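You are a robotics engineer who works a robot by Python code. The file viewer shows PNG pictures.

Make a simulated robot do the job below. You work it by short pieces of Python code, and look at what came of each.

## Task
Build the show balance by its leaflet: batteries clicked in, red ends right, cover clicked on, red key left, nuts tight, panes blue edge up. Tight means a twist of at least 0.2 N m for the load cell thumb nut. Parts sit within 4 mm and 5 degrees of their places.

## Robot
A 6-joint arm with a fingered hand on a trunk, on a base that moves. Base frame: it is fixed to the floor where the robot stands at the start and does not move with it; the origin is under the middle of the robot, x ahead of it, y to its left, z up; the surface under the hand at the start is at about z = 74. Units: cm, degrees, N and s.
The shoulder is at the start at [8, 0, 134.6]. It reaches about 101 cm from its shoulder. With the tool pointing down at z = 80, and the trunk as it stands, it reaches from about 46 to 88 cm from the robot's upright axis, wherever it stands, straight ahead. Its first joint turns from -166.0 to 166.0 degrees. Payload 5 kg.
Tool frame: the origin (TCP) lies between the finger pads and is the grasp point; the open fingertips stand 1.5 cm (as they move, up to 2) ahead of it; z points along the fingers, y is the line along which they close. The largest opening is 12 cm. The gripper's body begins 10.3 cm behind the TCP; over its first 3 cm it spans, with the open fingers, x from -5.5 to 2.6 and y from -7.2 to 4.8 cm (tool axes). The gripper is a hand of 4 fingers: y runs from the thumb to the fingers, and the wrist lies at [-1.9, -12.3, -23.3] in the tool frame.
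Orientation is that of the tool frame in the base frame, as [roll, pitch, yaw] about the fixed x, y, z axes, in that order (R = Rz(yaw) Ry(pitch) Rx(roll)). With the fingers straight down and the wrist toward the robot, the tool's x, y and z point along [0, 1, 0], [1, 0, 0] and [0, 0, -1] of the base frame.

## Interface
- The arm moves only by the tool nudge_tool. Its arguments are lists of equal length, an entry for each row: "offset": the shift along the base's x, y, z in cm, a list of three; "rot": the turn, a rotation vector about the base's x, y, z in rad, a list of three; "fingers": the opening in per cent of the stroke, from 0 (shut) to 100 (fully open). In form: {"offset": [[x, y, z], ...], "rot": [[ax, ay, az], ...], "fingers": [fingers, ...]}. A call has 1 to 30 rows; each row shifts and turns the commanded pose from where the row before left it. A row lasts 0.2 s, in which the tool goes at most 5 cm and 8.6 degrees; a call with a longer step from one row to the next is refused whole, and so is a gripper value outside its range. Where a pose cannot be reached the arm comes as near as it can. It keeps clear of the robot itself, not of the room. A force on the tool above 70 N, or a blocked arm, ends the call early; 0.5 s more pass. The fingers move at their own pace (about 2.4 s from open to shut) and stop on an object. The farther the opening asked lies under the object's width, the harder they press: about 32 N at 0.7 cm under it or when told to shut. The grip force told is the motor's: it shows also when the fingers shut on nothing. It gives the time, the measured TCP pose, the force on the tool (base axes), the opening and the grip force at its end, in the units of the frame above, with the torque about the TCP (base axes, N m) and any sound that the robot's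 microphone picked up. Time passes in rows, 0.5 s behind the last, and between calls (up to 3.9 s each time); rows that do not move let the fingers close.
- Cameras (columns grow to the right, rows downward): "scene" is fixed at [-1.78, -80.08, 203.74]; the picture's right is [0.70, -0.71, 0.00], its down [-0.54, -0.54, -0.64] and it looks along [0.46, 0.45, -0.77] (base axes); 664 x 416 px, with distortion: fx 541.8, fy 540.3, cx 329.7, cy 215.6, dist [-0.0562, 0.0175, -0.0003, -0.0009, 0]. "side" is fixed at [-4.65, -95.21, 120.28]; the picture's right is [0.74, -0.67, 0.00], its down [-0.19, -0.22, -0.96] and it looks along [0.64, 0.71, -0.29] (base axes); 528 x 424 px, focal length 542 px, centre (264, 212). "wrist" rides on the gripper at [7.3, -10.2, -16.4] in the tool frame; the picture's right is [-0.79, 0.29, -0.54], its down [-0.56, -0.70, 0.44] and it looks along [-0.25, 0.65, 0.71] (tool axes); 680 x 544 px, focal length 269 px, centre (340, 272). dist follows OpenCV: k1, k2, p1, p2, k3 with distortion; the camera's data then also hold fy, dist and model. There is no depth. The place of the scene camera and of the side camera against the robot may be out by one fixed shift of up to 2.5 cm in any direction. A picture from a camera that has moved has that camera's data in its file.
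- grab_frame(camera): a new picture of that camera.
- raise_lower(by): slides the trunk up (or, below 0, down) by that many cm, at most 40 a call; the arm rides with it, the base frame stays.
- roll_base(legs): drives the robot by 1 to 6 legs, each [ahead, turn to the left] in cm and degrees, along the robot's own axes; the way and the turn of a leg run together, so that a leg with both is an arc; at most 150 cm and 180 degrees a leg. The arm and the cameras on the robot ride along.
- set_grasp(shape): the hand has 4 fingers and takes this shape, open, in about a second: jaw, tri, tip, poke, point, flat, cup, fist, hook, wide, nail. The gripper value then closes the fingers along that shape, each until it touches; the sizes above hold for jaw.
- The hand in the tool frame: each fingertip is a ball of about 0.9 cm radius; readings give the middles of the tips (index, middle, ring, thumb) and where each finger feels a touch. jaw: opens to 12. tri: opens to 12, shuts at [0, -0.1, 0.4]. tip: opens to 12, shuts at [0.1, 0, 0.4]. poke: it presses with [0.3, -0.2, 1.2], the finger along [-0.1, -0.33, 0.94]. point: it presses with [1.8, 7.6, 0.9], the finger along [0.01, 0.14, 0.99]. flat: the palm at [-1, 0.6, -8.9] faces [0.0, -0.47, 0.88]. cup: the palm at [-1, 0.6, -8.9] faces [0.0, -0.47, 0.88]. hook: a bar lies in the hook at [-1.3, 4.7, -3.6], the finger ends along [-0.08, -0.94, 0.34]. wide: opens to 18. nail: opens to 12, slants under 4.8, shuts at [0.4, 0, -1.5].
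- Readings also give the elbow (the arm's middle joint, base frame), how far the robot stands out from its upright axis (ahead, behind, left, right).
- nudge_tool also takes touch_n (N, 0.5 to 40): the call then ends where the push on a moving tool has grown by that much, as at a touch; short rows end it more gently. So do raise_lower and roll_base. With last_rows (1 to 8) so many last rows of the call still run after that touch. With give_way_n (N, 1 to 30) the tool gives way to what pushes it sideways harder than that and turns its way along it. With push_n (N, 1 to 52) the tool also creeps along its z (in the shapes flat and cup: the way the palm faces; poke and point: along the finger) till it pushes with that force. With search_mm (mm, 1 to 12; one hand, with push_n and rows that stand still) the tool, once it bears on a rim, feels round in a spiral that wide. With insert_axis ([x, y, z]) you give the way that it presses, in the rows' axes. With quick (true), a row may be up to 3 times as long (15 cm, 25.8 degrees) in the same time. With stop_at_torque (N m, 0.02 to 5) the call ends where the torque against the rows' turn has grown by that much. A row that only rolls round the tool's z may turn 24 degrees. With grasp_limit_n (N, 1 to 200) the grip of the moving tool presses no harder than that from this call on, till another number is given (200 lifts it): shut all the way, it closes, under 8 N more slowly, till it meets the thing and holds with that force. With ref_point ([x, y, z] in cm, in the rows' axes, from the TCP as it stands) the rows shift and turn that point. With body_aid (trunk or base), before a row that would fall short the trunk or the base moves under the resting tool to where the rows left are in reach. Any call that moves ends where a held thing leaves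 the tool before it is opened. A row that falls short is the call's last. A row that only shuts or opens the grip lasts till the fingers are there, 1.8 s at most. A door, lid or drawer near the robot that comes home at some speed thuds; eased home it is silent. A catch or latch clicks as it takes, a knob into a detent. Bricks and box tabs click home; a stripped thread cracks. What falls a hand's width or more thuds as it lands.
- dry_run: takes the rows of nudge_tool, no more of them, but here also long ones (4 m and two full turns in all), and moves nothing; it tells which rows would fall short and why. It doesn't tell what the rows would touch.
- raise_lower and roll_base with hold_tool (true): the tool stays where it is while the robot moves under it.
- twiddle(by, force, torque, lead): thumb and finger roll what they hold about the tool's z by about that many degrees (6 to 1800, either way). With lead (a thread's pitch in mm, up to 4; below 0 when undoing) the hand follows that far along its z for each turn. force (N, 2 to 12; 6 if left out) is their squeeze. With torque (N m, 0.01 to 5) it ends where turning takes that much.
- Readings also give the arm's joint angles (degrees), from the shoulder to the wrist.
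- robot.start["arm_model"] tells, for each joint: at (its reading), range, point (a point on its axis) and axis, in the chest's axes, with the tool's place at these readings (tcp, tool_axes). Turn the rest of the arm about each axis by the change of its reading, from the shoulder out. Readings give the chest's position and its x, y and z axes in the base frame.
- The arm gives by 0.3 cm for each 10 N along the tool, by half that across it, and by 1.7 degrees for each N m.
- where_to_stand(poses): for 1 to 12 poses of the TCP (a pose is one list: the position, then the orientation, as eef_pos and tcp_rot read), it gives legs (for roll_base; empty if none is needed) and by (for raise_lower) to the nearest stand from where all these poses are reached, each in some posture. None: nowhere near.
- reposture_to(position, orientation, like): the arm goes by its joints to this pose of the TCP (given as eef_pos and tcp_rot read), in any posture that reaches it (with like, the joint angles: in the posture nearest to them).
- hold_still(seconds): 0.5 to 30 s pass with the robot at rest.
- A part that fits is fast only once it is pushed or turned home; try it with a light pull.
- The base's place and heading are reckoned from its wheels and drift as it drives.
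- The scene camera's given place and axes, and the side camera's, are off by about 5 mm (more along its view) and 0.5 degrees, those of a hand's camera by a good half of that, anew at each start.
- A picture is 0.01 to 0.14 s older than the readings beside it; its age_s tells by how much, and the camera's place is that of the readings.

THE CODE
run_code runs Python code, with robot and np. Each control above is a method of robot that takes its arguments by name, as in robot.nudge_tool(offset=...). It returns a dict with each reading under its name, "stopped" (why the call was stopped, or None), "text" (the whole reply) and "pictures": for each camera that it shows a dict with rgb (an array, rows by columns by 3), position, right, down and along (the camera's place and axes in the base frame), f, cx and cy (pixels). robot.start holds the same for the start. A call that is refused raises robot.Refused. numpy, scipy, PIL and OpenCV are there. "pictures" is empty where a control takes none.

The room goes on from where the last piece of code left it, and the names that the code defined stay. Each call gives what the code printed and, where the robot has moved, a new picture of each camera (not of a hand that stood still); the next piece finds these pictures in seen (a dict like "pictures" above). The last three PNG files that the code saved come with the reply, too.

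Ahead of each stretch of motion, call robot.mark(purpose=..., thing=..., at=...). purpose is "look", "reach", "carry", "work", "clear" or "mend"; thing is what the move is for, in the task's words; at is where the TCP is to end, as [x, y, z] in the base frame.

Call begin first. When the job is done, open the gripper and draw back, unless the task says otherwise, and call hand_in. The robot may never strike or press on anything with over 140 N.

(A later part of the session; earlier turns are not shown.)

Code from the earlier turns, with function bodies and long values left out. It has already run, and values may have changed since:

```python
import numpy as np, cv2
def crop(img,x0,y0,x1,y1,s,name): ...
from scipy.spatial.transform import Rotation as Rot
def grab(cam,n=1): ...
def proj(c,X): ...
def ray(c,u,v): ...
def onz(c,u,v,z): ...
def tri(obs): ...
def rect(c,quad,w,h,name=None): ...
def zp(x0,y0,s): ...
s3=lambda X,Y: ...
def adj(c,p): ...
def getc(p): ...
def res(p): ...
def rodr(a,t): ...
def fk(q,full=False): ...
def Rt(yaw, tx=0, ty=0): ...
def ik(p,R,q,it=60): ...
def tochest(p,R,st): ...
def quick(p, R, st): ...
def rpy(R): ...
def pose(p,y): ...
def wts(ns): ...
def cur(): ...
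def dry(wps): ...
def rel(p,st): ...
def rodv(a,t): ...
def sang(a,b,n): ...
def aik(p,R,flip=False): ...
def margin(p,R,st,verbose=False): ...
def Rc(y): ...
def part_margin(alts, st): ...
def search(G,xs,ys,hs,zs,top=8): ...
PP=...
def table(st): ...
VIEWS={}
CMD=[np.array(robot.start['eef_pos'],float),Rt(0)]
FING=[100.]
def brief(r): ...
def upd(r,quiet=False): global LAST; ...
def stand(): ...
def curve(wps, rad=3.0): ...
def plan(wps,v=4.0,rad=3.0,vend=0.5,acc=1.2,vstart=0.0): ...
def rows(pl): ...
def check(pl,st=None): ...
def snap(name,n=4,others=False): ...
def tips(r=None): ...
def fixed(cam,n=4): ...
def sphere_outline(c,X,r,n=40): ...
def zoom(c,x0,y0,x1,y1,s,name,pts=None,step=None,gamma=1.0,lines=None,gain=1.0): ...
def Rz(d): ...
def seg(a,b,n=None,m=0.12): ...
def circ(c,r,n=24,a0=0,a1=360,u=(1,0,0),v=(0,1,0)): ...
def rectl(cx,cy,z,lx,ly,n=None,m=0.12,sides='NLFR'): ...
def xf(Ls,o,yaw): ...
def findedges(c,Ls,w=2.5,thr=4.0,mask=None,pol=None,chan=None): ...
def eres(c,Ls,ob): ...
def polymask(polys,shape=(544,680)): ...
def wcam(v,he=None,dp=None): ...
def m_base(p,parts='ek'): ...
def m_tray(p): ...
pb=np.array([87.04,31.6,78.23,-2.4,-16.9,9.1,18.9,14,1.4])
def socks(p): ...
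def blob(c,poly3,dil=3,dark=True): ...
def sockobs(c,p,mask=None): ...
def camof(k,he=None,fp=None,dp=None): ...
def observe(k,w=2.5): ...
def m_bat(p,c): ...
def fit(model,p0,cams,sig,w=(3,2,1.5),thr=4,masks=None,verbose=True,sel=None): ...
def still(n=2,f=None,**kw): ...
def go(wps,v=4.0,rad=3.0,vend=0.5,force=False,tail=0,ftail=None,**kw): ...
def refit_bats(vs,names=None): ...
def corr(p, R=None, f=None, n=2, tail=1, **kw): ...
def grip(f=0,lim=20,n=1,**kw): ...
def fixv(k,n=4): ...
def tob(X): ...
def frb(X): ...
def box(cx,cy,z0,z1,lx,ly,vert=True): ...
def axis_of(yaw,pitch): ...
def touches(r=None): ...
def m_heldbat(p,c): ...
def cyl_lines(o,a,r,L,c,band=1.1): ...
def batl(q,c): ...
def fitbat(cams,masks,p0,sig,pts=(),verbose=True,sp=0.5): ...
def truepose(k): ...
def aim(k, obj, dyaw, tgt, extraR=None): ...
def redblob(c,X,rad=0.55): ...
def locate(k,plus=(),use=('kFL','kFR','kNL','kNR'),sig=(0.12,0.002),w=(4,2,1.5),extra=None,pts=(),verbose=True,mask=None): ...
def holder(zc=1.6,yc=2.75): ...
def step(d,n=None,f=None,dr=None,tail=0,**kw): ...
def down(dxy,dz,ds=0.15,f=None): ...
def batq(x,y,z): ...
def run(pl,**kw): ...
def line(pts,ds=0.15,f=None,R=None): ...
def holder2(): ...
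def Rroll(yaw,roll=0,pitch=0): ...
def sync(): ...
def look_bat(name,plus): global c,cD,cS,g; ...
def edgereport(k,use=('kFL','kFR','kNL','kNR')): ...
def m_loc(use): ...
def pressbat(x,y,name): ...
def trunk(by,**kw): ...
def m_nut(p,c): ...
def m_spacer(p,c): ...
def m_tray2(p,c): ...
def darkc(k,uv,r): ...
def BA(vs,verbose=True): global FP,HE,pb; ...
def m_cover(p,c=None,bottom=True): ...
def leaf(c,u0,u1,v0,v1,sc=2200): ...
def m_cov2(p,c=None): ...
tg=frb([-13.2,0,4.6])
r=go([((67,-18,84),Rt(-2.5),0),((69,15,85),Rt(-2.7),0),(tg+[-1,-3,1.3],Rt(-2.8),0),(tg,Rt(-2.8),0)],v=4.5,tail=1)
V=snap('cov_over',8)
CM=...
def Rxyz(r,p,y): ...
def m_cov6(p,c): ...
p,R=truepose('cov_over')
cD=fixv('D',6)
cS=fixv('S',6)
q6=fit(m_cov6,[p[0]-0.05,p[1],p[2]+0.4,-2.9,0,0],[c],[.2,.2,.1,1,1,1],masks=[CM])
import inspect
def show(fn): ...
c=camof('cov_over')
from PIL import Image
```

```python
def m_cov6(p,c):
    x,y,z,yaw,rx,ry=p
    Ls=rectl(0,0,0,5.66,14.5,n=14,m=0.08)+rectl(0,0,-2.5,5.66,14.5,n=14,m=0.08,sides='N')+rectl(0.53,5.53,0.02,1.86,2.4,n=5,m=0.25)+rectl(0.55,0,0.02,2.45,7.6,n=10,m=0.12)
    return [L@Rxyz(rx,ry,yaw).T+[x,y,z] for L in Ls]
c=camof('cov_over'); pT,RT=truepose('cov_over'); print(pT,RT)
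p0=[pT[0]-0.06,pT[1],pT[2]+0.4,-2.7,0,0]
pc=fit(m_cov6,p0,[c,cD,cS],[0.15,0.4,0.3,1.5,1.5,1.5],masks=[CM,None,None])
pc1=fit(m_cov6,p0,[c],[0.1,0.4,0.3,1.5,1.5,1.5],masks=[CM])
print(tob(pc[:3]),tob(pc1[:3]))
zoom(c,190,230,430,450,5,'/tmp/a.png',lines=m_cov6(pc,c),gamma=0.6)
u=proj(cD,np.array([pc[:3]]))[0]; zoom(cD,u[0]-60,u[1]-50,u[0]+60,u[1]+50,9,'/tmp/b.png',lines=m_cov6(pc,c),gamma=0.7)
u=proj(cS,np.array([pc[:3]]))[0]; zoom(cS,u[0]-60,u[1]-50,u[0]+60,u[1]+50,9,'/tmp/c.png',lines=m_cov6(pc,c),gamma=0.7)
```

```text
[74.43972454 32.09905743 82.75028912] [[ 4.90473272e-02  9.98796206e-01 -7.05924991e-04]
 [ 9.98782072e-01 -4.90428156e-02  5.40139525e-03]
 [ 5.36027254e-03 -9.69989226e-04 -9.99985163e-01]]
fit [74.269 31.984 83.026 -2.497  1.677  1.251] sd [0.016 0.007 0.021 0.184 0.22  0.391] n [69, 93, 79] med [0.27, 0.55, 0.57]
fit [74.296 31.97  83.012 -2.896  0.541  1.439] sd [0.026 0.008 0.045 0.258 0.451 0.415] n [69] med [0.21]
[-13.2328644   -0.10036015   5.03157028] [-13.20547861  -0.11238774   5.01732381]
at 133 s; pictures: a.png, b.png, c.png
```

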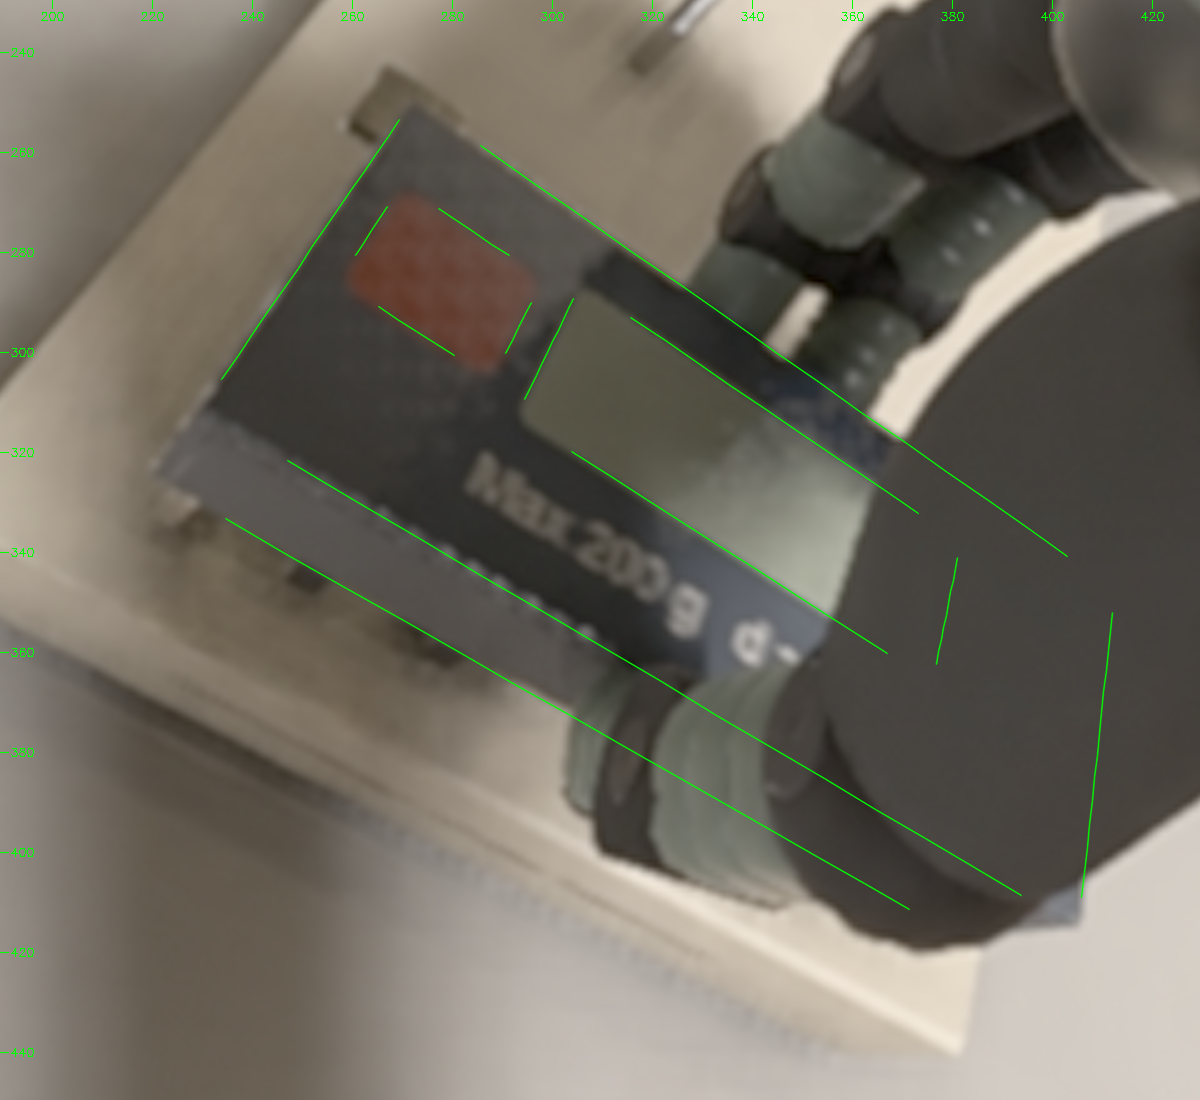

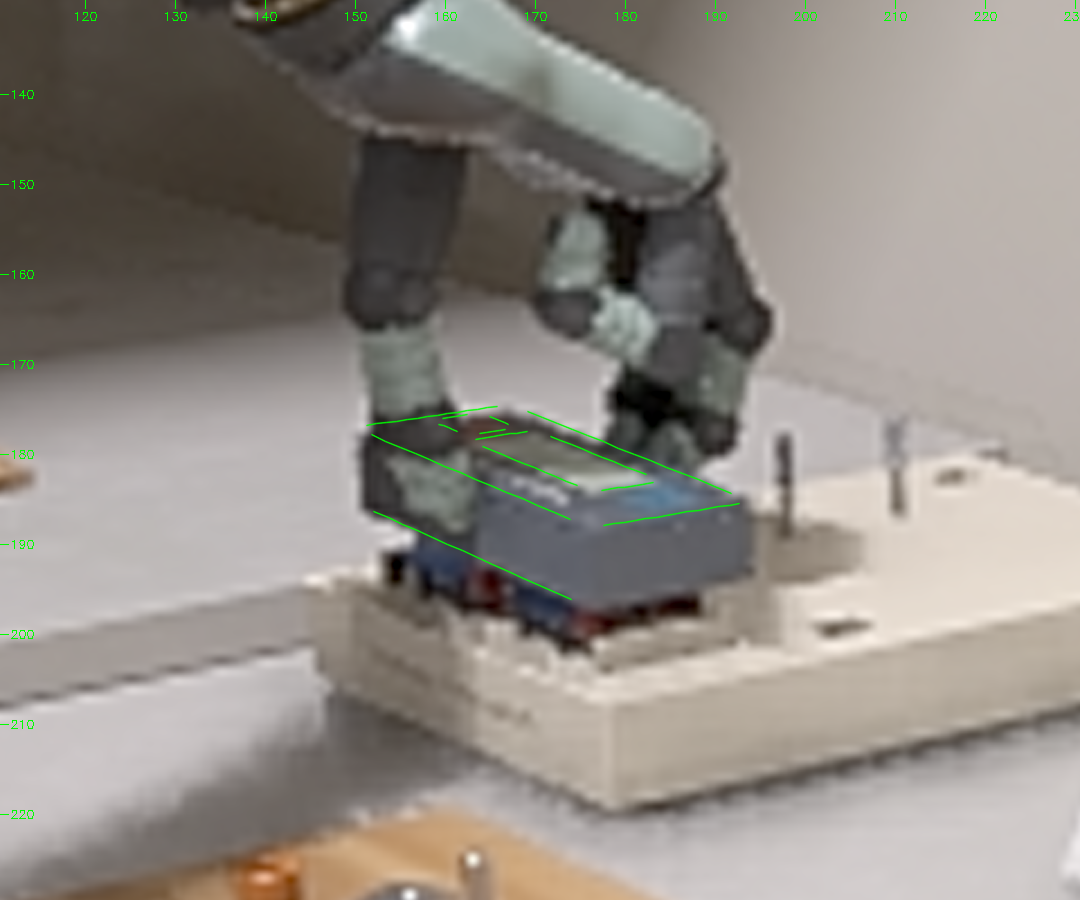

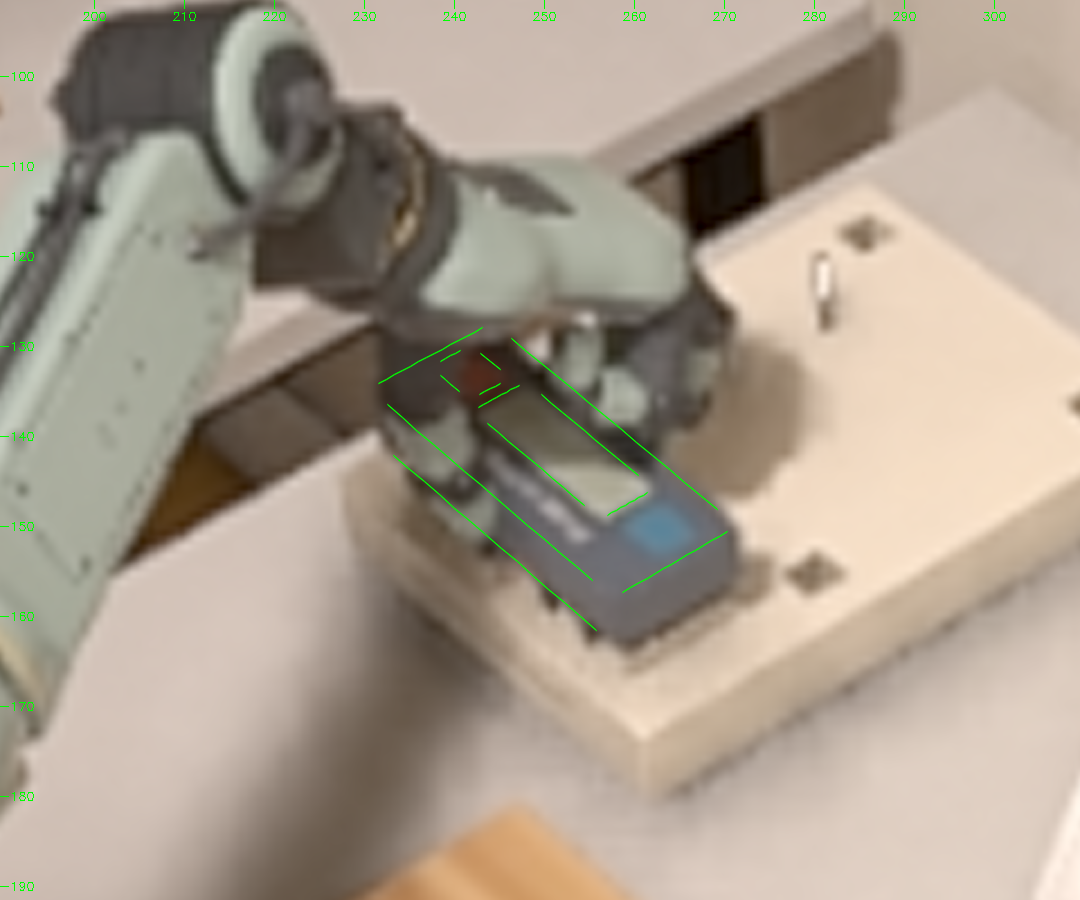

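```python
robot.mark(purpose='carry',thing='cover',at=[74.5,32.1,80.2])
r=run(step([0.18,0.06,-1.15],n=4,dr=[-0.6,-0.8,0],tail=1),touch_n=3)
print(r['text'])
snap('cov_low'); VIEWS['cov_low']['mask']=VIEWS['cov_over']['mask']
c=locate('cov_low'); cD=fixv('D'); cS=fixv('S')
pT,RT=truepose('cov_low'); print(pT,CMD[0])
p0=[pT[0]-0.14,pT[1]-0.1,pT[2]+0.28,-2.7,0.4,0.5]
pc=fit(m_cov6,p0,[c,cD,cS],[0.15,0.4,0.3,1.5,1.5,1.5],masks=[CM,None,None])
pc1=fit(m_cov6,p0,[c],[0.1,0.4,0.3,1.5,1.5,1.5],masks=[CM])
print(tob(pc[:3]),tob(pc1[:3]))
zoom(c,190,230,430,450,5,'/tmp/a.png',gamma=0.6)
```

```text
t 134.6 pos [74.55, 32.23, 81.45] yaw -2.6 z [ 0.01  -0.007 -1.   ] F [-1.1, 0.8, -0.5] M [-0.02, 0.01, 0.04] w 4.77 g 25.0 stop stopped in row 5: the force on the tool changed by as much as was asked; the commanded pose now lies on the row's line, as far along as the tool got
   >> touch: [[1.07, 2.74, 0.5], [-1.22, 2.65, 0.52], -, [0.03, -2.98, 0.36]]
   >> joints allow a turn about the tool's z of: [40.0, -80.0]
   >> stopped in row 5: the force on the tool changed by as much as was asked; the commanded pose now lies on the row's line, as far along as the tool got
time_s: 134.6
eef_pos: [74.55, 32.23, 81.45]
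tcp_rot: [179.4, 0.4, 87.4]
force: [-1.1, 0.8, -0.5]
moment: [-0.02, 0.01, 0.04]
grip_width: 4.77
grasp_force: 25.0
shape: tri
fingertips: [[1.03, 3.31, 0.54], [-1.18, 3.32, 0.47], [-3.24, -0.53, -7.82], [-0.01, -3.57, 0.4]]
touch: [[1.07, 2.74, 0.5], [-1.22, 2.65, 0.52], -, [0.03, -2.98, 0.36]]
joint angles: [-29.8, 37.7, 0.0, 58.0, -21.6, -64.4, 36.3]
elbow: [32.25, 14.21, 105.21]
joints allow a turn about the tool's z of: [40.0, -80.0]
trunk travel left (down, up): [-62.9, 21.1]
robot x, y, heading: [-0.17, 0.06, 0.0]
stands out: [82.2, 29.6, 42.0, 33.8]
chest position: [0.01, -0.06, 134.94]
chest axes: [[1.0, 0.0, 0.0], [0.0, 1.0, -0.0001], [0.0, 0.0001, 1.0]]
stopped in row 5: the force on the tool changed by as much as was asked; the commanded pose now lies on the row's line, as far along as the tool got
loc cov_low [-0.066  0.014  0.007] [-0.04 -0.04 -0.04] sd [0.019 0.018 0.044] n 89 med 0.21 []
[74.48394686 32.24365146 81.4570732 ] [74.48686297 32.14235331 81.44491031]
fit [74.361 32.059 81.782 -2.595  1.207  0.949] sd [0.018 0.007 0.023 0.19  0.245 0.405] n [66, 80, 84] med [0.26, 0.64, 0.53]
fit [ 7.4389e+01  3.2043e+01  8.1742e+01 -3.1440e+00 -3.0000e-03  7.5300e-01] sd [0.028 0.008 0.046 0.257 0.473 0.404] n [67] med [0.22]
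[-13.14437691  -0.02086865   3.78667893] [-13.11604411  -0.03467374   3.74673074]
at 135 s; pictures: scene, wrist, side, a.png
```

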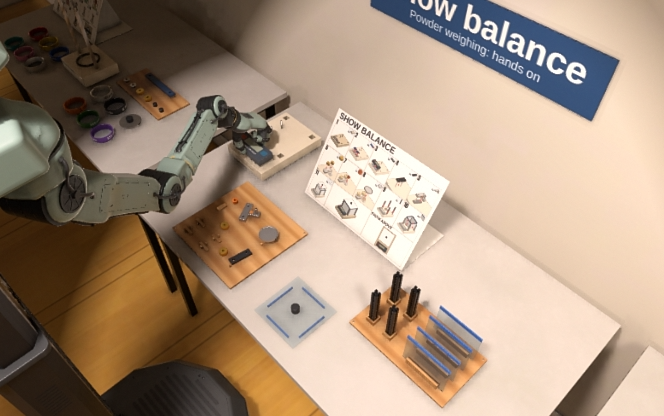

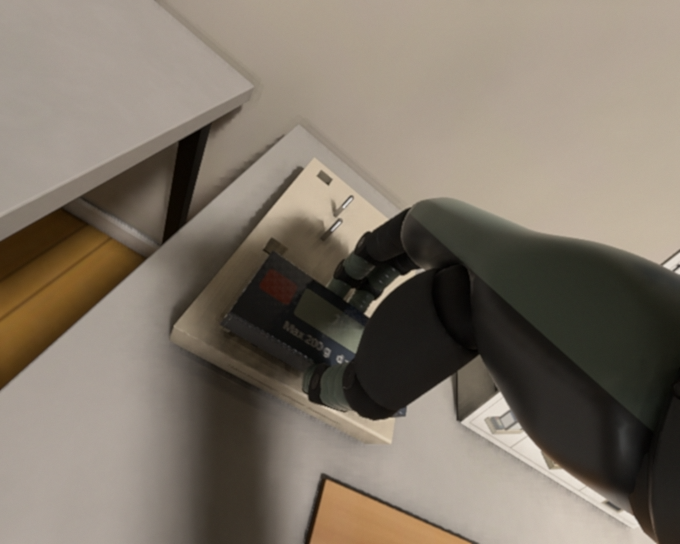

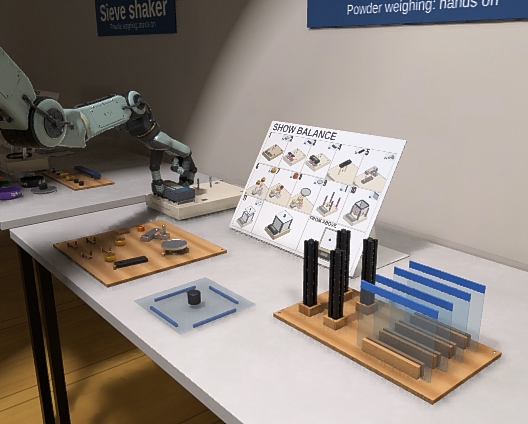

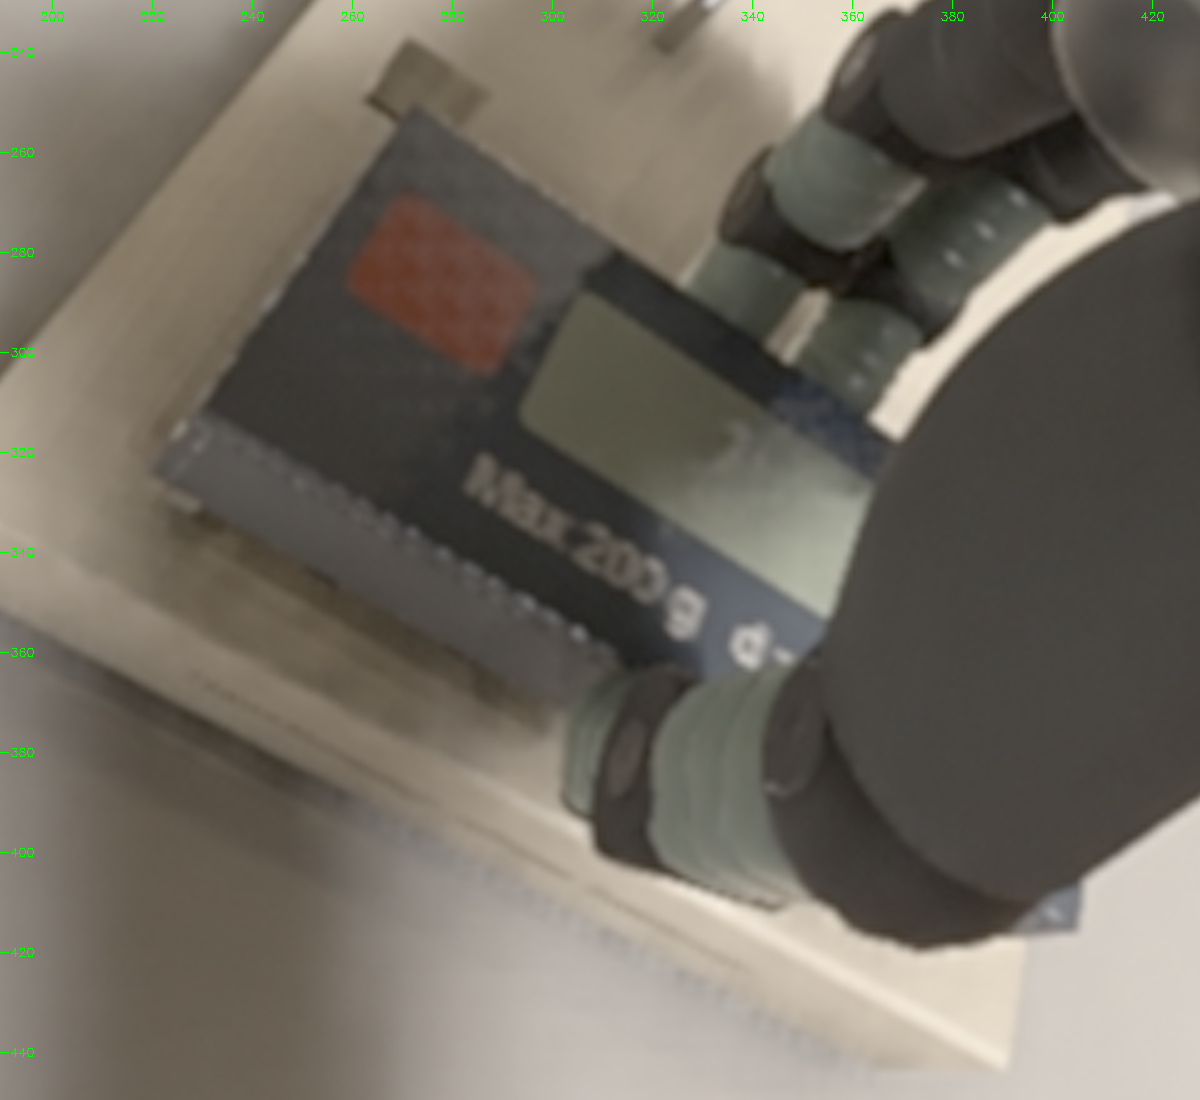

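```python
robot.mark(purpose='work',thing='cover',at=[74.45,32.2,80.2])
r=run(step([-0.04,0.0,-1.35],n=7,tail=1),touch_n=6)
print(CMD[0])
```

```text
t 136.4 pos [74.48, 32.26, 80.36] yaw -2.5 z [ 0.007 -0.007 -1.   ] F [-2.3, 0.9, 2.7] M [-0.01, 0.24, 0.03] w 4.8 g 25.4 stop None
   >> touch: [[1.09, 2.75, 0.51], [-1.22, 2.71, 0.41], -, [0.01, -3.02, 0.43]]
   >> joints allow a turn about the tool's z of: [30.0, -70.0]
   >> heard: snap
   cmd [74.45 32.14 80.09] err [0.03 0.12 0.27]
[74.44686297 32.14235331 80.09491031]
at 136 s; pictures: scene, wrist, side
```

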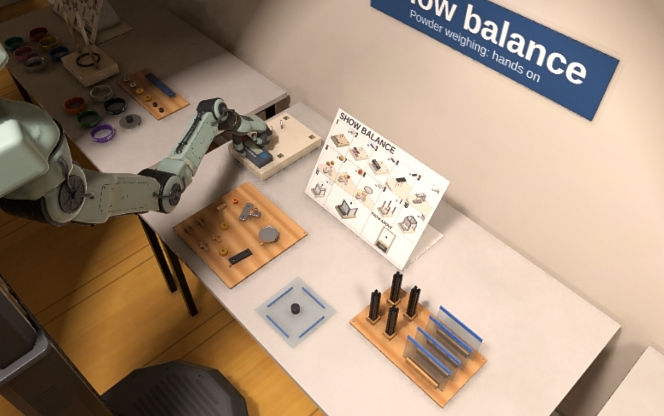

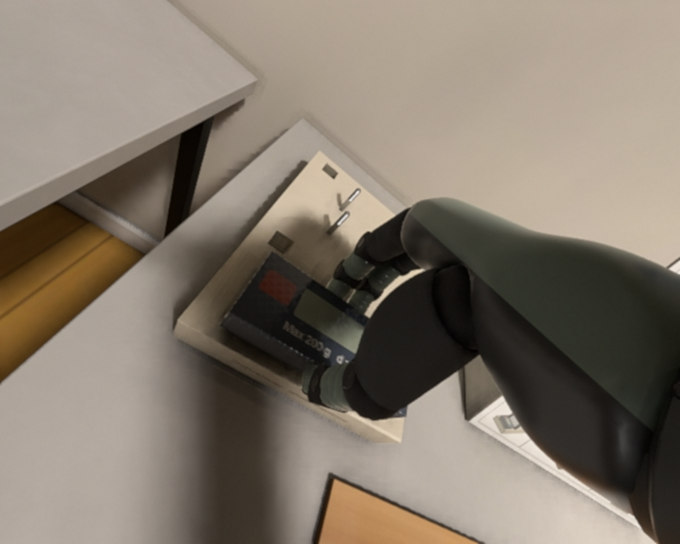

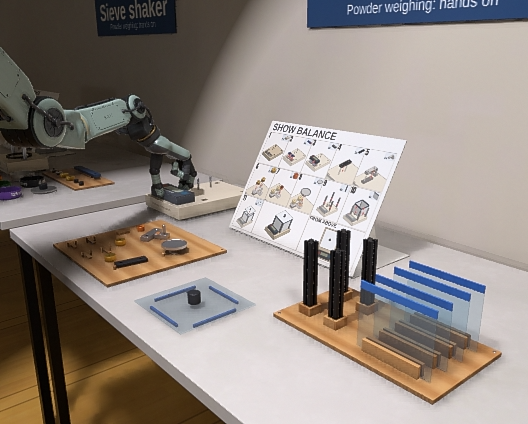

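```python
robot.mark(purpose='work',thing='cover',at=[74.45,32.2,80.2])
r=run(step([0,0.03,-0.6],n=3,tail=2),touch_n=10)
z_press=cur()[0][2]
if r['stopped']: sync()
dz=80.36+0.4-CMD[0][2]
r=run(step([0,0,dz],n=4,tail=2))
snap('cov_in'); VIEWS['cov_in']['mask']=VIEWS['cov_over']['mask']
c=locate('cov_in'); cD=fixv('D'); cS=fixv('S')
pT,RT=truepose('cov_in'); print(pT,CMD[0])
p0=[pT[0]-0.14,pT[1]-0.15,pT[2]+0.28,-2.7,0.,0.]
pc=fit(m_cov6,p0,[c,cD,cS],[0.15,0.4,0.3,1.5,1.5,1.5],masks=[CM,None,None])
print(tob(pc[:3]))
u=proj(cD,np.array([pc[:3]]))[0]; zoom(cD,u[0]-60,u[1]-50,u[0]+60,u[1]+50,9,'/tmp/b.png',gamma=0.7)
```

```text
t 137.8 pos [74.53, 32.27, 80.35] yaw -2.6 z [ 0.005 -0.004 -1.   ] F [-2.8, -0.2, 3.6] M [0.01, 0.24, 0.02] w 4.79 g 25.3 stop stopped in row 5: the force on the tool changed by as much as was asked; the commanded pose now lies on the row's line, as far along as the tool got
   >> mean force: [-4.95, -1.05, 12.81]
   >> touch: [[1.1, 2.63, 0.46], [-1.21, 2.61, 0.43], -, [-0.07, -3.02, 0.4]]
   >> joints allow a turn about the tool's z of: [30.0, -70.0]
   >> stopped in row 5: the force on the tool changed by as much as was asked; the commanded pose now lies on the row's line, as far along as the tool got
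t 139.1 pos [74.52, 32.27, 80.37] yaw -2.7 z [ 0.003 -0.005 -1.   ] F [-3.1, -1.3, -2.3] M [0.03, 0.15, -0.04] w 4.79 g 24.6 stop None
   >> mean force: [-2.36, -1.9, -2.13]
   >> touch: [[1.1, 2.67, 0.47], [-1.08, 2.72, 0.4], -, [0.09, -2.95, 0.41]]
   >> joints allow a turn about the tool's z of: [40.0, -70.0]
   cmd [74.53 32.27 80.76] err [-0.01  0.   -0.39]
loc cov_in [ 0.048 -0.025  0.173] [-0.02 -0.07 -0.11] sd [0.02  0.017 0.048] n 93 med 0.20 []
[74.5677001  32.24489237 80.54315796] [74.53 32.27 80.76]
fit [74.247 32.086 80.717 -2.857  0.262  1.193] sd [0.017 0.006 0.02  0.177 0.214 0.384] n [70, 97, 79] med [0.31, 0.45, 0.52]
[-1.32594717e+01  4.56996162e-04  2.72228108e+00]
at 139 s; pictures: scene, wrist, side, b.png
```

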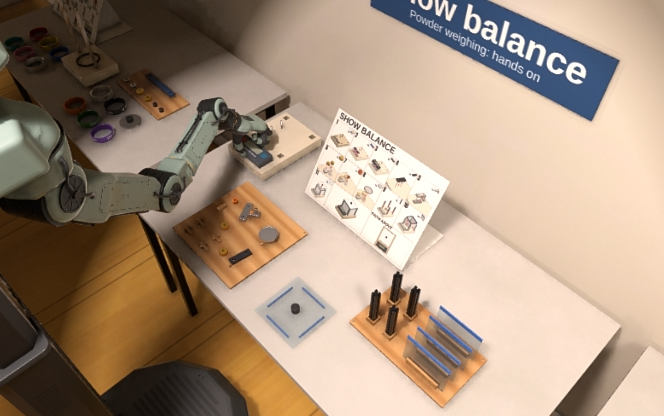

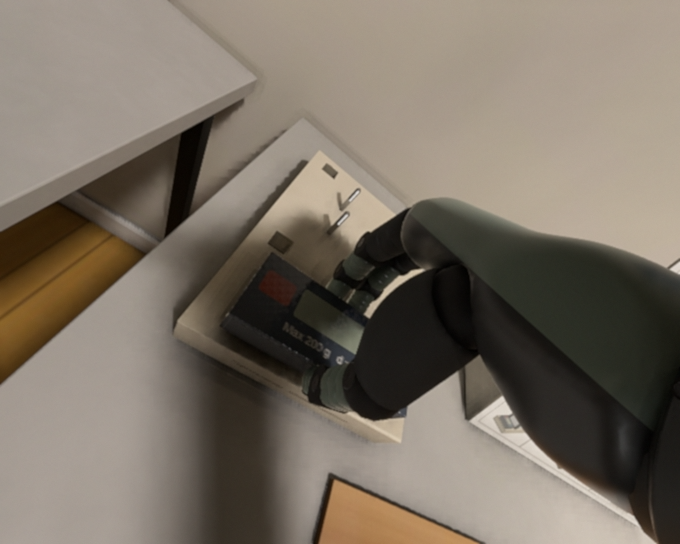

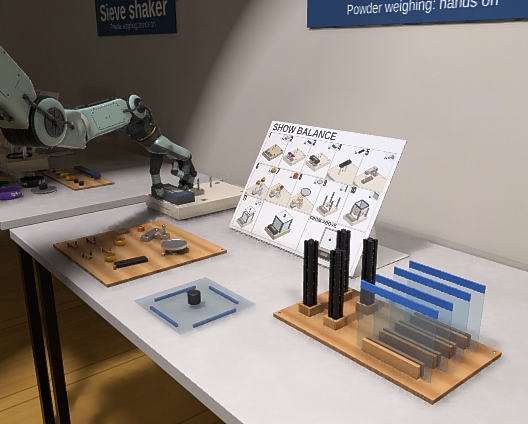

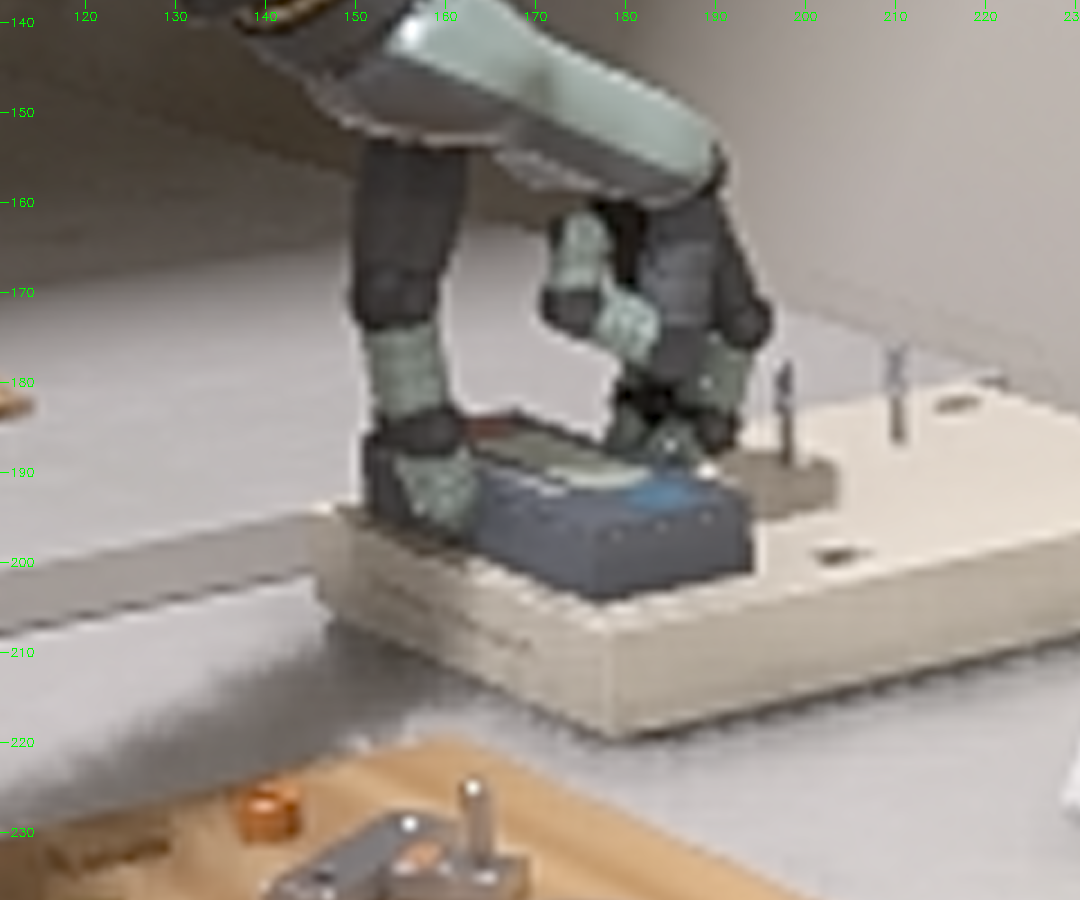

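```python
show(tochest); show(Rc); print(PP)
import itertools,time
st_c=frb([0,3.63,0]); print(st_c, frb([0,0,0]))
TASKS={
 'spacer':[[((45.34,3.63,76.5),y),((45.34,3.63,84),y),((87.7,35.0,80),y+6),((87.7,35.0,85),y+6)] for y in(81,-99)],
 'cell':[[((57.9,14.5,76.5),y),((57.9,14.5,84),y),((87.7,34.0,80.5),y-31),((87.7,34.0,85),y-31)] for y in(118,-62,28,-152)],
 'nut1':[[((49.25,15.76,76.5),y),((49.25,15.76,84),y)] for y in range(-90,121,15)],
 'nut2':[[((42.9,8.29,76.5),y),((42.9,8.29,84),y)] for y in range(-90,121,15)],
 'studs':[[((89.9,34.9,82),y),((89.9,34.9,86),y),((85.5,35.2,82),y)] for y in (60,75,90,105,-60,-75,-90)],
 'pan':[[((56,3.2,77),y),((56,3.2,84),y)] for y in range(-90,121,15)],
}
def mg(p,y,st): return margin(np.array(p,float),Rt(y),st)
def score(st3,zs):
    # single trunk height
    best=-99;bz=None
    for z in zs:
        s=99
        for n,opts in TASKS.items():
            s=min(s,max(min(mg(p,y,(*st3,z)) for p,y in o) for o in opts))
            if s<best: break
        if s>best: best=s;bz=z
    return best,bz
t0=time.time(); res=[]
for x in (0,6,12,18):
  for y in (-30,-20,-10,0,10,20,30):
    for h in (-30,0,30):
        b,z=score((x,y,h),(118,124,130,136,142)); res.append((b,x,y,h,z))
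    if time.time()-t0>100: break
res.sort(reverse=True); print(res[:15],time.time()-t0)
```

```text
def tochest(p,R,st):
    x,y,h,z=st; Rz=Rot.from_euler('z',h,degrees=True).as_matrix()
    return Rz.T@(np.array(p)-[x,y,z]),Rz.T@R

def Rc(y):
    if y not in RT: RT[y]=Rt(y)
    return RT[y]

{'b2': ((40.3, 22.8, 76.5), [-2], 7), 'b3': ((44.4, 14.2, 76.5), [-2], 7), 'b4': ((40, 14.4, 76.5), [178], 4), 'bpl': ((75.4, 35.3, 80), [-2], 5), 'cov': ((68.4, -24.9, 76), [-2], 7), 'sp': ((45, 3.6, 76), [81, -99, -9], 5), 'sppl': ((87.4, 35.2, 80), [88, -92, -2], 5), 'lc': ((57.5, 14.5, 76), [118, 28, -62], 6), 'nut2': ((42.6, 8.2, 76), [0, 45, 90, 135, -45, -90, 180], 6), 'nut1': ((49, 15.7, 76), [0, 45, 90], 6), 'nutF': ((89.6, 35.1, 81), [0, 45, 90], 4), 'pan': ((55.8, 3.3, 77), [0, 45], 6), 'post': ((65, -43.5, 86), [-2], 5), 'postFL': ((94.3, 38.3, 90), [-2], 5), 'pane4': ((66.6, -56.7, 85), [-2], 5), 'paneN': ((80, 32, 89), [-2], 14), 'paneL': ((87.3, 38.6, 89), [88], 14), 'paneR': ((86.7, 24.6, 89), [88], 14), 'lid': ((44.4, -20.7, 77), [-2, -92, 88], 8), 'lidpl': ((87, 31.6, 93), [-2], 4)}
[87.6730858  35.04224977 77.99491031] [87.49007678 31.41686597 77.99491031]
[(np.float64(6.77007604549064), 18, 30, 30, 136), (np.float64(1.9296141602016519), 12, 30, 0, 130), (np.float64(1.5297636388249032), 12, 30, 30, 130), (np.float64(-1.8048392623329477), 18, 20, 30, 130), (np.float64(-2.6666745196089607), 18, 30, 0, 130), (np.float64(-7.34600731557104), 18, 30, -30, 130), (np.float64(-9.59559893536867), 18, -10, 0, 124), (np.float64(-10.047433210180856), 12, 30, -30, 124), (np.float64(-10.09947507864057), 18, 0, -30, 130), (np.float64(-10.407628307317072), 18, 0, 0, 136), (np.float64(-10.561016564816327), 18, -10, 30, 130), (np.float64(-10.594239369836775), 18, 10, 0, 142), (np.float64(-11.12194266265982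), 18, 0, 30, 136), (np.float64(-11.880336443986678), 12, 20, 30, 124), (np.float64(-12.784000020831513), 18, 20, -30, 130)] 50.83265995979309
at 139 s; pictures: none, as the robot has not moved
```

```python
def rng(p,hi,st,ys=range(-120,181,10),m=2):
    ok=[y for y in ys if min(margin(np.array(p,float),Rc(y),st),margin(np.array(p,float)+[0,0,hi],Rc(y),st))>=m]
    out=[];
    for y in ok:
        if out and y-out[-1][1]==10: out[-1][1]=y
        else: out.append([y,y])
    return ','.join(f'{a}..{b}' for a,b in out) or '--'
P2={'sp':((45.3,3.6,76.3),6),'lc':((57.9,14.5,76.3),6),'n1':((49.25,15.76,76.3),6),'n2':((42.9,8.29,76.3),6),'bush':((57.9,21.5,76.3),6),'pan':((56,3.2,77),6),'mid':((87.7,35,79.8),4),'sF':((89.9,34.9,81),3),'sN':((85.5,35.2,81),3),'pin':((87.5,31.4,81),4)}
for z in(130,135,140):
  for x in (0,4,8,12,15,18,21):
    print(z,x,' | '.join(n+' '+rng(p,h,(x,0,0,z)) for n,(p,h) in P2.items()))
```

```text
Traceback (most recent call last):
  File "code78", line 11, in <module>
    print(z,x,' | '.join(n+' '+rng(p,h,(x,0,0,z)) for n,(p,h) in P2.items()))
              ~~~~~~~~~~^^^^^^^^^^^^^^^^^^^^^^^^^^^^^^^^^^^^^^^^^^^^^^^^^^^^
  File "code78", line 11, in <genexpr>
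    print(z,x,' | '.join(n+' '+rng(p,h,(x,0,0,z)) for n,(p,h) in P2.items()))
                               ~~~^^^^^^^^^^^^^^^
  File "code78", line 2, in rng
    ok=[y for y in ys if min(margin(np.array(p,float),Rc(y),st),margin(np.array(p,float)+[0,0,hi],Rc(y),st))>=m]
                                                      ~~^^^
  File "code11", line 11, in Rc
    if y not in RT: RT[y]=Rt(y)
                    ~~^^^
IndexError: index -120 is out of bounds for axis 0 with size 3
at 139 s; pictures: none, as the robot has not moved
```

```python
_RC={}
def Rc(y):
    if y not in _RC: _RC[y]=Rt(y)
    return _RC[y]
for z in(130,135,140):
  for x in (0,4,8,12,15,18,21):
    print(z,x,' | '.join(n+' '+rng(p,h,(x,0,0,z)) for n,(p,h) in P2.items()))
```

```text
130 0 sp -50..-40,30..60 | lc -50..90 | n1 -40..80 | n2 -40..-30,50..70 | bush -50..100 | pan -60..70 | mid -- | sF -- | sN -- | pin --
130 4 sp -50..-50,50..60 | lc -50..80 | n1 -30..80 | n2 70..70 | bush -40..100 | pan -50..60 | mid -- | sF -- | sN -- | pin --
130 8 sp -- | lc -40..80 | n1 -30..-10,50..80 | n2 -- | bush -40..90 | pan -50..60 | mid 0..40 | sF -- | sN -20..50 | pin -20..50
130 12 sp -- | lc -40..80 | n1 -20..-20,80..80 | n2 -- | bush -30..90 | pan -50..-40,40..60 | mid -20..60 | sF -20..50 | sN -40..70 | pin -40..70
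130 15 sp -- | lc -30..-10,40..80 | n1 -- | n2 -- | bush -30..90 | pan 50..50 | mid -40..80 | sF -30..70 | sN -50..90 | pin -50..80
130 18 sp -- | lc -30..-20,60..80 | n1 -- | n2 -- | bush -20..20,40..90 | pan -- | mid -50..90 | sF -40..80 | sN -60..100 | pin -60..100
130 21 sp -- | lc -30..-30,80..80 | n1 -- | n2 -- | bush -20..0,70..90 | pan -- | mid -60..100 | sF -50..100 | sN -70..110 | pin -70..110
135 0 sp -60..-40,40..70 | lc -60..100 | n1 -50..100 | n2 -50..-40,50..80 | bush -60..120 | pan -70..80 | mid -- | sF -- | sN -- | pin --
135 4 sp -60..-60,60..70 | lc -60..100 | n1 -50..90 | n2 -50..-50,70..80 | bush -50..110 | pan -70..80 | mid -- | sF -- | sN -- | pin --
135 8 sp 70..70 | lc -50..90 | n1 -40..-20,60..90 | n2 -- | bush -50..110 | pan -60..-20,10..70 | mid -- | sF -- | sN 0..40 | pin 0..30
135 12 sp -- | lc -50..90 | n1 -40..-30,80..90 | n2 -- | bush -40..100 | pan -60..-50,40..70 | mid -10..50 | sF 0..40 | sN -30..60 | pin -30..60
135 15 sp -- | lc -40..-20,50..90 | n1 -30..-30,90..90 | n2 -- | bush -40..100 | pan -60..-60,60..70 | mid -30..60 | sF -20..60 | sN -40..80 | pin -40..70
135 18 sp -- | lc -40..-30,70..90 | n1 -30..-30 | n2 -- | bush -30..10,60..100 | pan 70..70 | mid -40..80 | sF -30..70 | sN -50..90 | pin -50..90
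135 21 sp -- | lc -40..-40,80..90 | n1 -- | n2 -20..-20 | bush -30..0,70..100 | pan -- | mid -50..90 | sF -40..90 | sN -60..100 | pin -60..100
140 0 sp -70..-40,40..90 | lc -80..120 | n1 -60..110 | n2 -60..-40,60..90 | bush -80..130 | pan -80..100 | mid -- | sF -- | sN -- | pin --
140 4 sp -70..-60,60..80 | lc -70..110 | n1 -60..0,30..110 | n2 -60..-60,70..90 | bush -70..130 | pan -80..90 | mid -- | sF -- | sN -- | pin --
140 8 sp 80..80 | lc -60..110 | n1 -50..-20,60..110 | n2 90..90 | bush -60..120 | pan -70..-30,20..90 | mid -- | sF -- | sN -- | pin --
140 12 sp -- | lc -60..0,30..100 | n1 -50..-30,80..100 | n2 -- | bush -50..120 | pan -70..-50,50..80 | mid -- | sF -- | sN -10..50 | pin -10..40
140 15 sp -- | lc -60..-20,50..100 | n1 -40..-30,100..110 | n2 -- | bush -50..120 | pan -70..-60,60..80 | mid -10..50 | sF 0..40 | sN -20..70 | pin -30..60
140 18 sp -- | lc -50..-30,70..100 | n1 -40..-30,110..110 | n2 -- | bush -40..0,60..120 | pan 70..80 | mid -20..70 | sF -20..60 | sN -40..80 | pin -40..80
140 21 sp -- | lc -50..-40,80..100 | n1 -30..-30 | n2 -30..-10 | bush -40..-10,80..120 | pan -- | mid -40..80 | sF -30..70 | sN -50..90 | pin -50..90
at 139 s; pictures: none, as the robot has not moved
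```

```python
for z in (135,137,138,139,140):
    print(z,'sp',[round(margin(np.array([45.3,3.6,h]),Rt(81),(0,0,0,z)),1) for h in(75,76,80,84)],
      'pl',[[round(margin(np.array([87.7,35,h]),Rt(87),(x,0,0,z)),1) for h in(78,84)] for x in (20,22,24)],
      'lc',[[round(margin(np.array([58.5,13.2,h]),Rt(28),(x,0,0,z)),1) for h in(76,84)] for x in (12,13,14)],
      'lcpl',[[round(margin(np.array([87.5,32,h]),Rt(-3),(x,0,0,z)),1) for h in(80,86)] for x in (12,13,14)])
cS=fixv('S',8); cD=fixv('D',8)
u=proj(cS,np.array([[51,11,75.5]]))[0]; zoom(cS,u[0]-50,u[1]-45,u[0]+55,u[1]+45,11,'/tmp/a.png',gamma=0.7)
u=proj(cD,np.array([[51,11,75.5]]))[0]; zoom(cD,u[0]-55,u[1]-30,u[0]+60,u[1]+35,11,'/tmp/b.png',gamma=0.7)
```

```text
135 sp [np.float64(10.0), np.float64(8.7), np.float64(3.5), np.float64(-1.7)] pl [[np.float64(3.0), np.float64(10.7)], [np.float64(8.0), np.float64(15.9)], [np.float64(12.9), np.float64(21.0)]] lc [[np.float64(3.7), np.float64(8.2)], [np.float64(1.8), np.float64(6.2)], [np.float64(-0.1), np.float64(4.2)]] lcpl [[np.float64(11.0), np.float64(18.5)], [np.float64(13.4), np.float64(20.9)], [np.float64(15.7), np.float64(23.3)]]
137 sp [np.float64(12.6), np.float64(11.3), np.float64(6.0), np.float64(0.9)] pl [[np.float64(0.2), np.float64(8.3)], [np.float64(5.1), np.float64(13.4)], [np.float64(10.0), np.float64(18.4)]] lc [[np.float64(3.3), np.float64(6.6)], [np.float64(1.4), np.float64(4.7)], [np.float64(-0.6), np.float64(2.7)]] lcpl [[np.float64(8.3), np.float64(16.1)], [np.float64(10.6), np.float64(18.5)], [np.float64(12.8), np.float64(20.9)]]
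138 sp [np.float64(13.9), np.float64(12.6), np.float64(7.3), np.float64(2.2)] pl [[np.float64(-1.3), np.float64(7.0)], [np.float64(3.6), np.float64(12.1)], [np.float64(8.4), np.float64(17.1)]] lc [[np.float64(3.1), np.float64(6.0)], [np.float64(1.2), np.float64(4.0)], [np.float64(-0.7), np.float64(2.0)]] lcpl [[np.float64(6.8), np.float64(14.9)], [np.float64(9.1), np.float64(17.3)], [np.float64(11.4), np.float64(19.6)]]
139 sp [np.float64(15.3), np.float64(13.9), np.float64(8.7), np.float64(3.5)] pl [[-20, np.float64(5.7)], [np.float64(2.1), np.float64(10.8)], [np.float64(6.9), np.float64(15.7)]] lc [[np.float64(3.1), np.float64(5.4)], [np.float64(1.1), np.float64(3.4)], [np.float64(-0.8), np.float64(1.5)]] lcpl [[np.float64(5.4), np.float64(13.6)], [np.float64(7.6), np.float64(16.0)], [np.float64(9.9), np.float64(18.4)]]
140 sp [np.float64(16.6), np.float64(15.3), np.float64(10.0), np.float64(4.7)] pl [[-20, np.float64(4.4)], [np.float64(0.5), np.float64(9.4)], [np.float64(5.3), np.float64(14.3)]] lc [[np.float64(3.0), np.float64(4.9)], [np.float64(1.1), np.float64(2.9)], [np.float64(-0.8), np.float64(1.0)]] lcpl [[np.float64(3.9), np.float64(12.4)], [np.float64(6.1), np.float64(14.7)], [np.float64(8.4), np.float64(17.0)]]
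at 139 s; pictures: a.png, b.png
```

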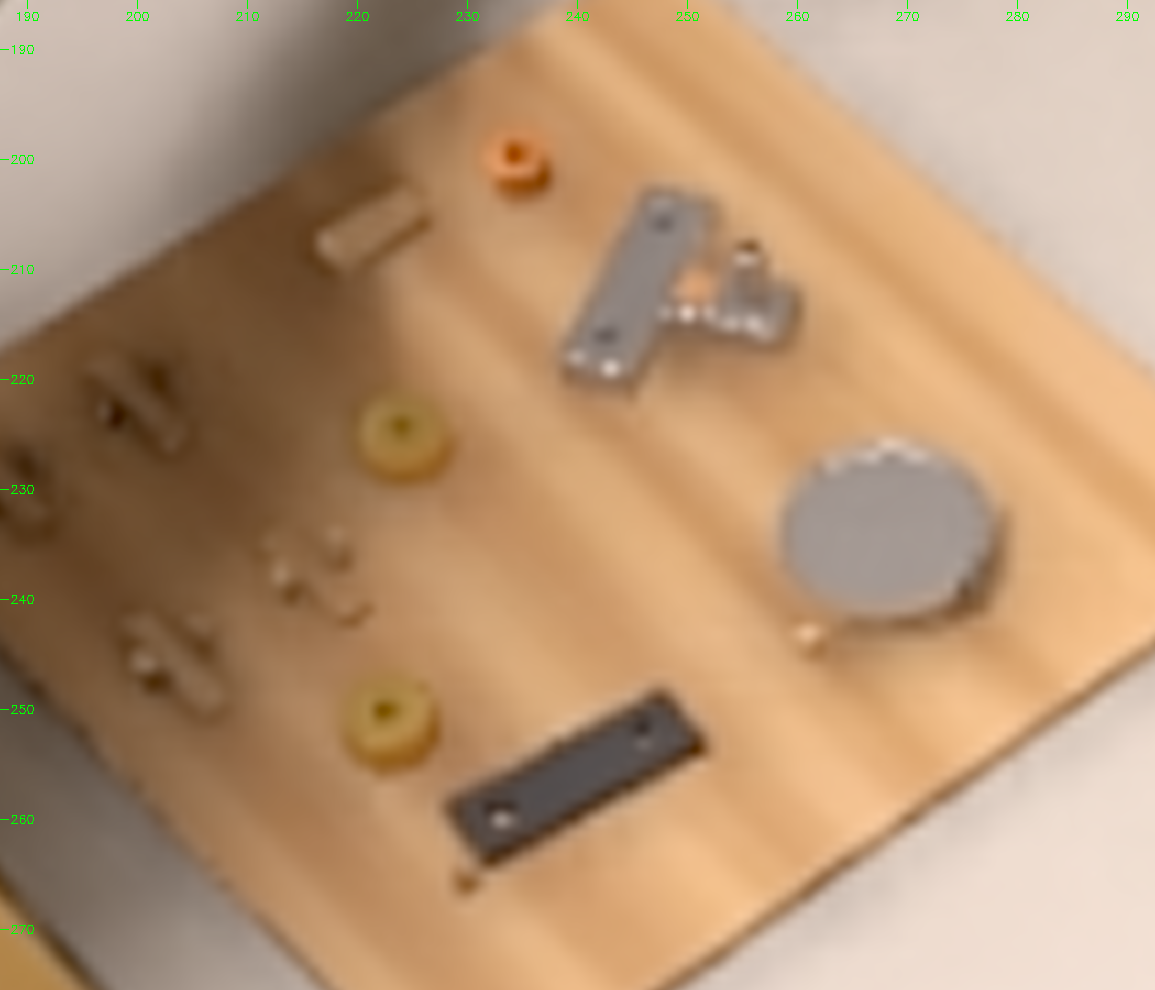

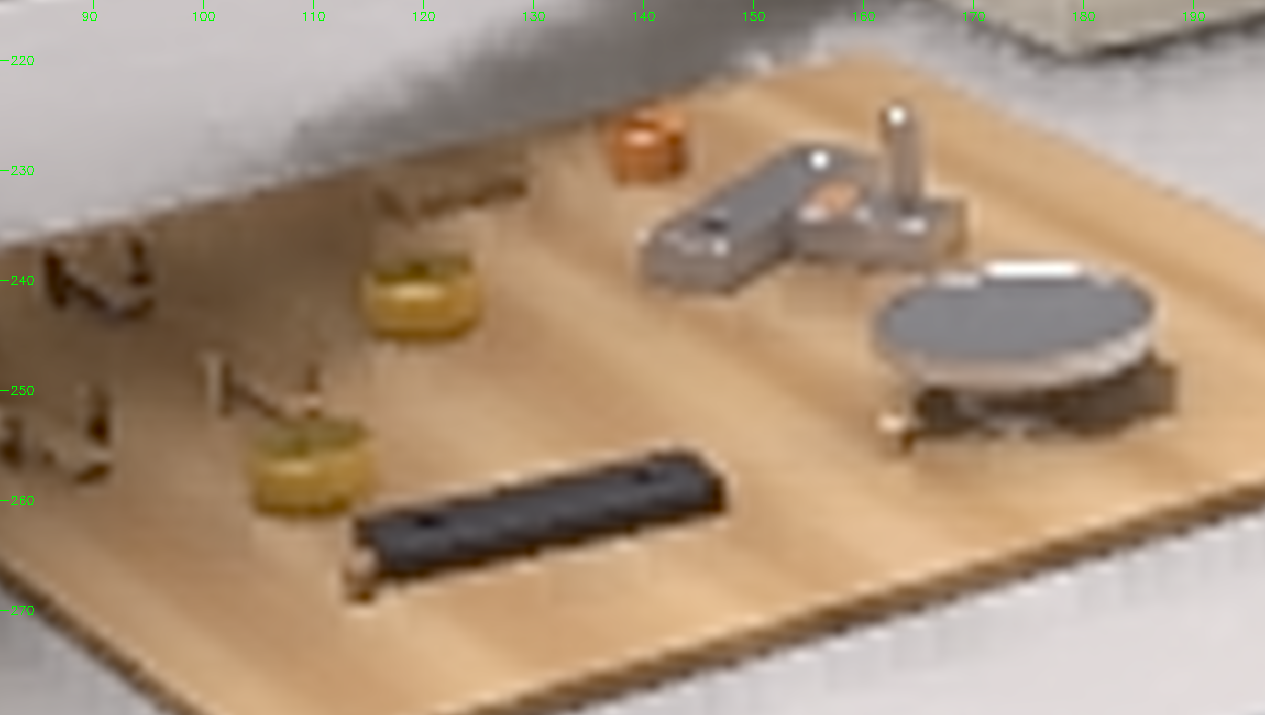

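```python
robot.mark(purpose='clear',thing='cover',at=[73.5,31.5,87])
p=CMD[0].copy(); R=CMD[1]
pl=[(p+[0,0,-0.3],R,56),(p+[0,0,-0.3],R,56),(p+[0,0,0.2],R,58),(p+[0,0,1.2],R,62),(p+[-0.2,-0.2,2.8],R,68),(p+[-0.6,-0.5,4.2],R,75),(p+[-1,-0.8,5.0],R,80)]
r=run(pl)
robot.mark(purpose='reach',thing='spacer',at=[45.3,3.6,80])
trunk(2)
r=upd(robot.set_grasp(shape='nail')); FING[0]=100; print(r['fingertips'],r['grip_width'], stand(), CMD[0])
```

```text
t 141.0 pos [73.69, 31.62, 85.7] yaw -2.6 z [ 0.009 -0.004 -1.   ] F [-0.2, -0.6, -0.2] M [0.01, -0.02, 0.0] w 9.13 g 0.1 stop None
   >> joints allow a turn about the tool's z of: [50.0, -90.0]
   cmd [73.53 31.47 85.76] err [ 0.16  0.15 -0.06]
t 141.9 pos [73.74, 31.74, 87.44] yaw -2.6 z [ 0.009 -0.004 -1.   ] F [0.8, 0.2, -0.2] M [-0.01, 0.01, -0.01] w 9.69 g 0.1 stop None
   stand (0.04, 0.02, 0.0, 136.98) err [ 0.21  0.27 -0.32]
t 142.8 pos [73.7, 31.73, 87.47] yaw -2.6 z [ 0.009 -0.004 -1.   ] F [-0.1, -0.3, 0.1] M [0.04, 0.04, -0.01] w 10.66 g 0.1 stop None
[[0.12, 6.83, 0.3], [-1.23, -0.42, -4.98], [-3.26, -0.77, -6.46], [-0.02, -6.93, 0.23]] 10.66 (-0.0, 0.0, 0.0, 136.98) [73.53 31.47 87.76]
at 143 s; pictures: scene, wrist, side
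```

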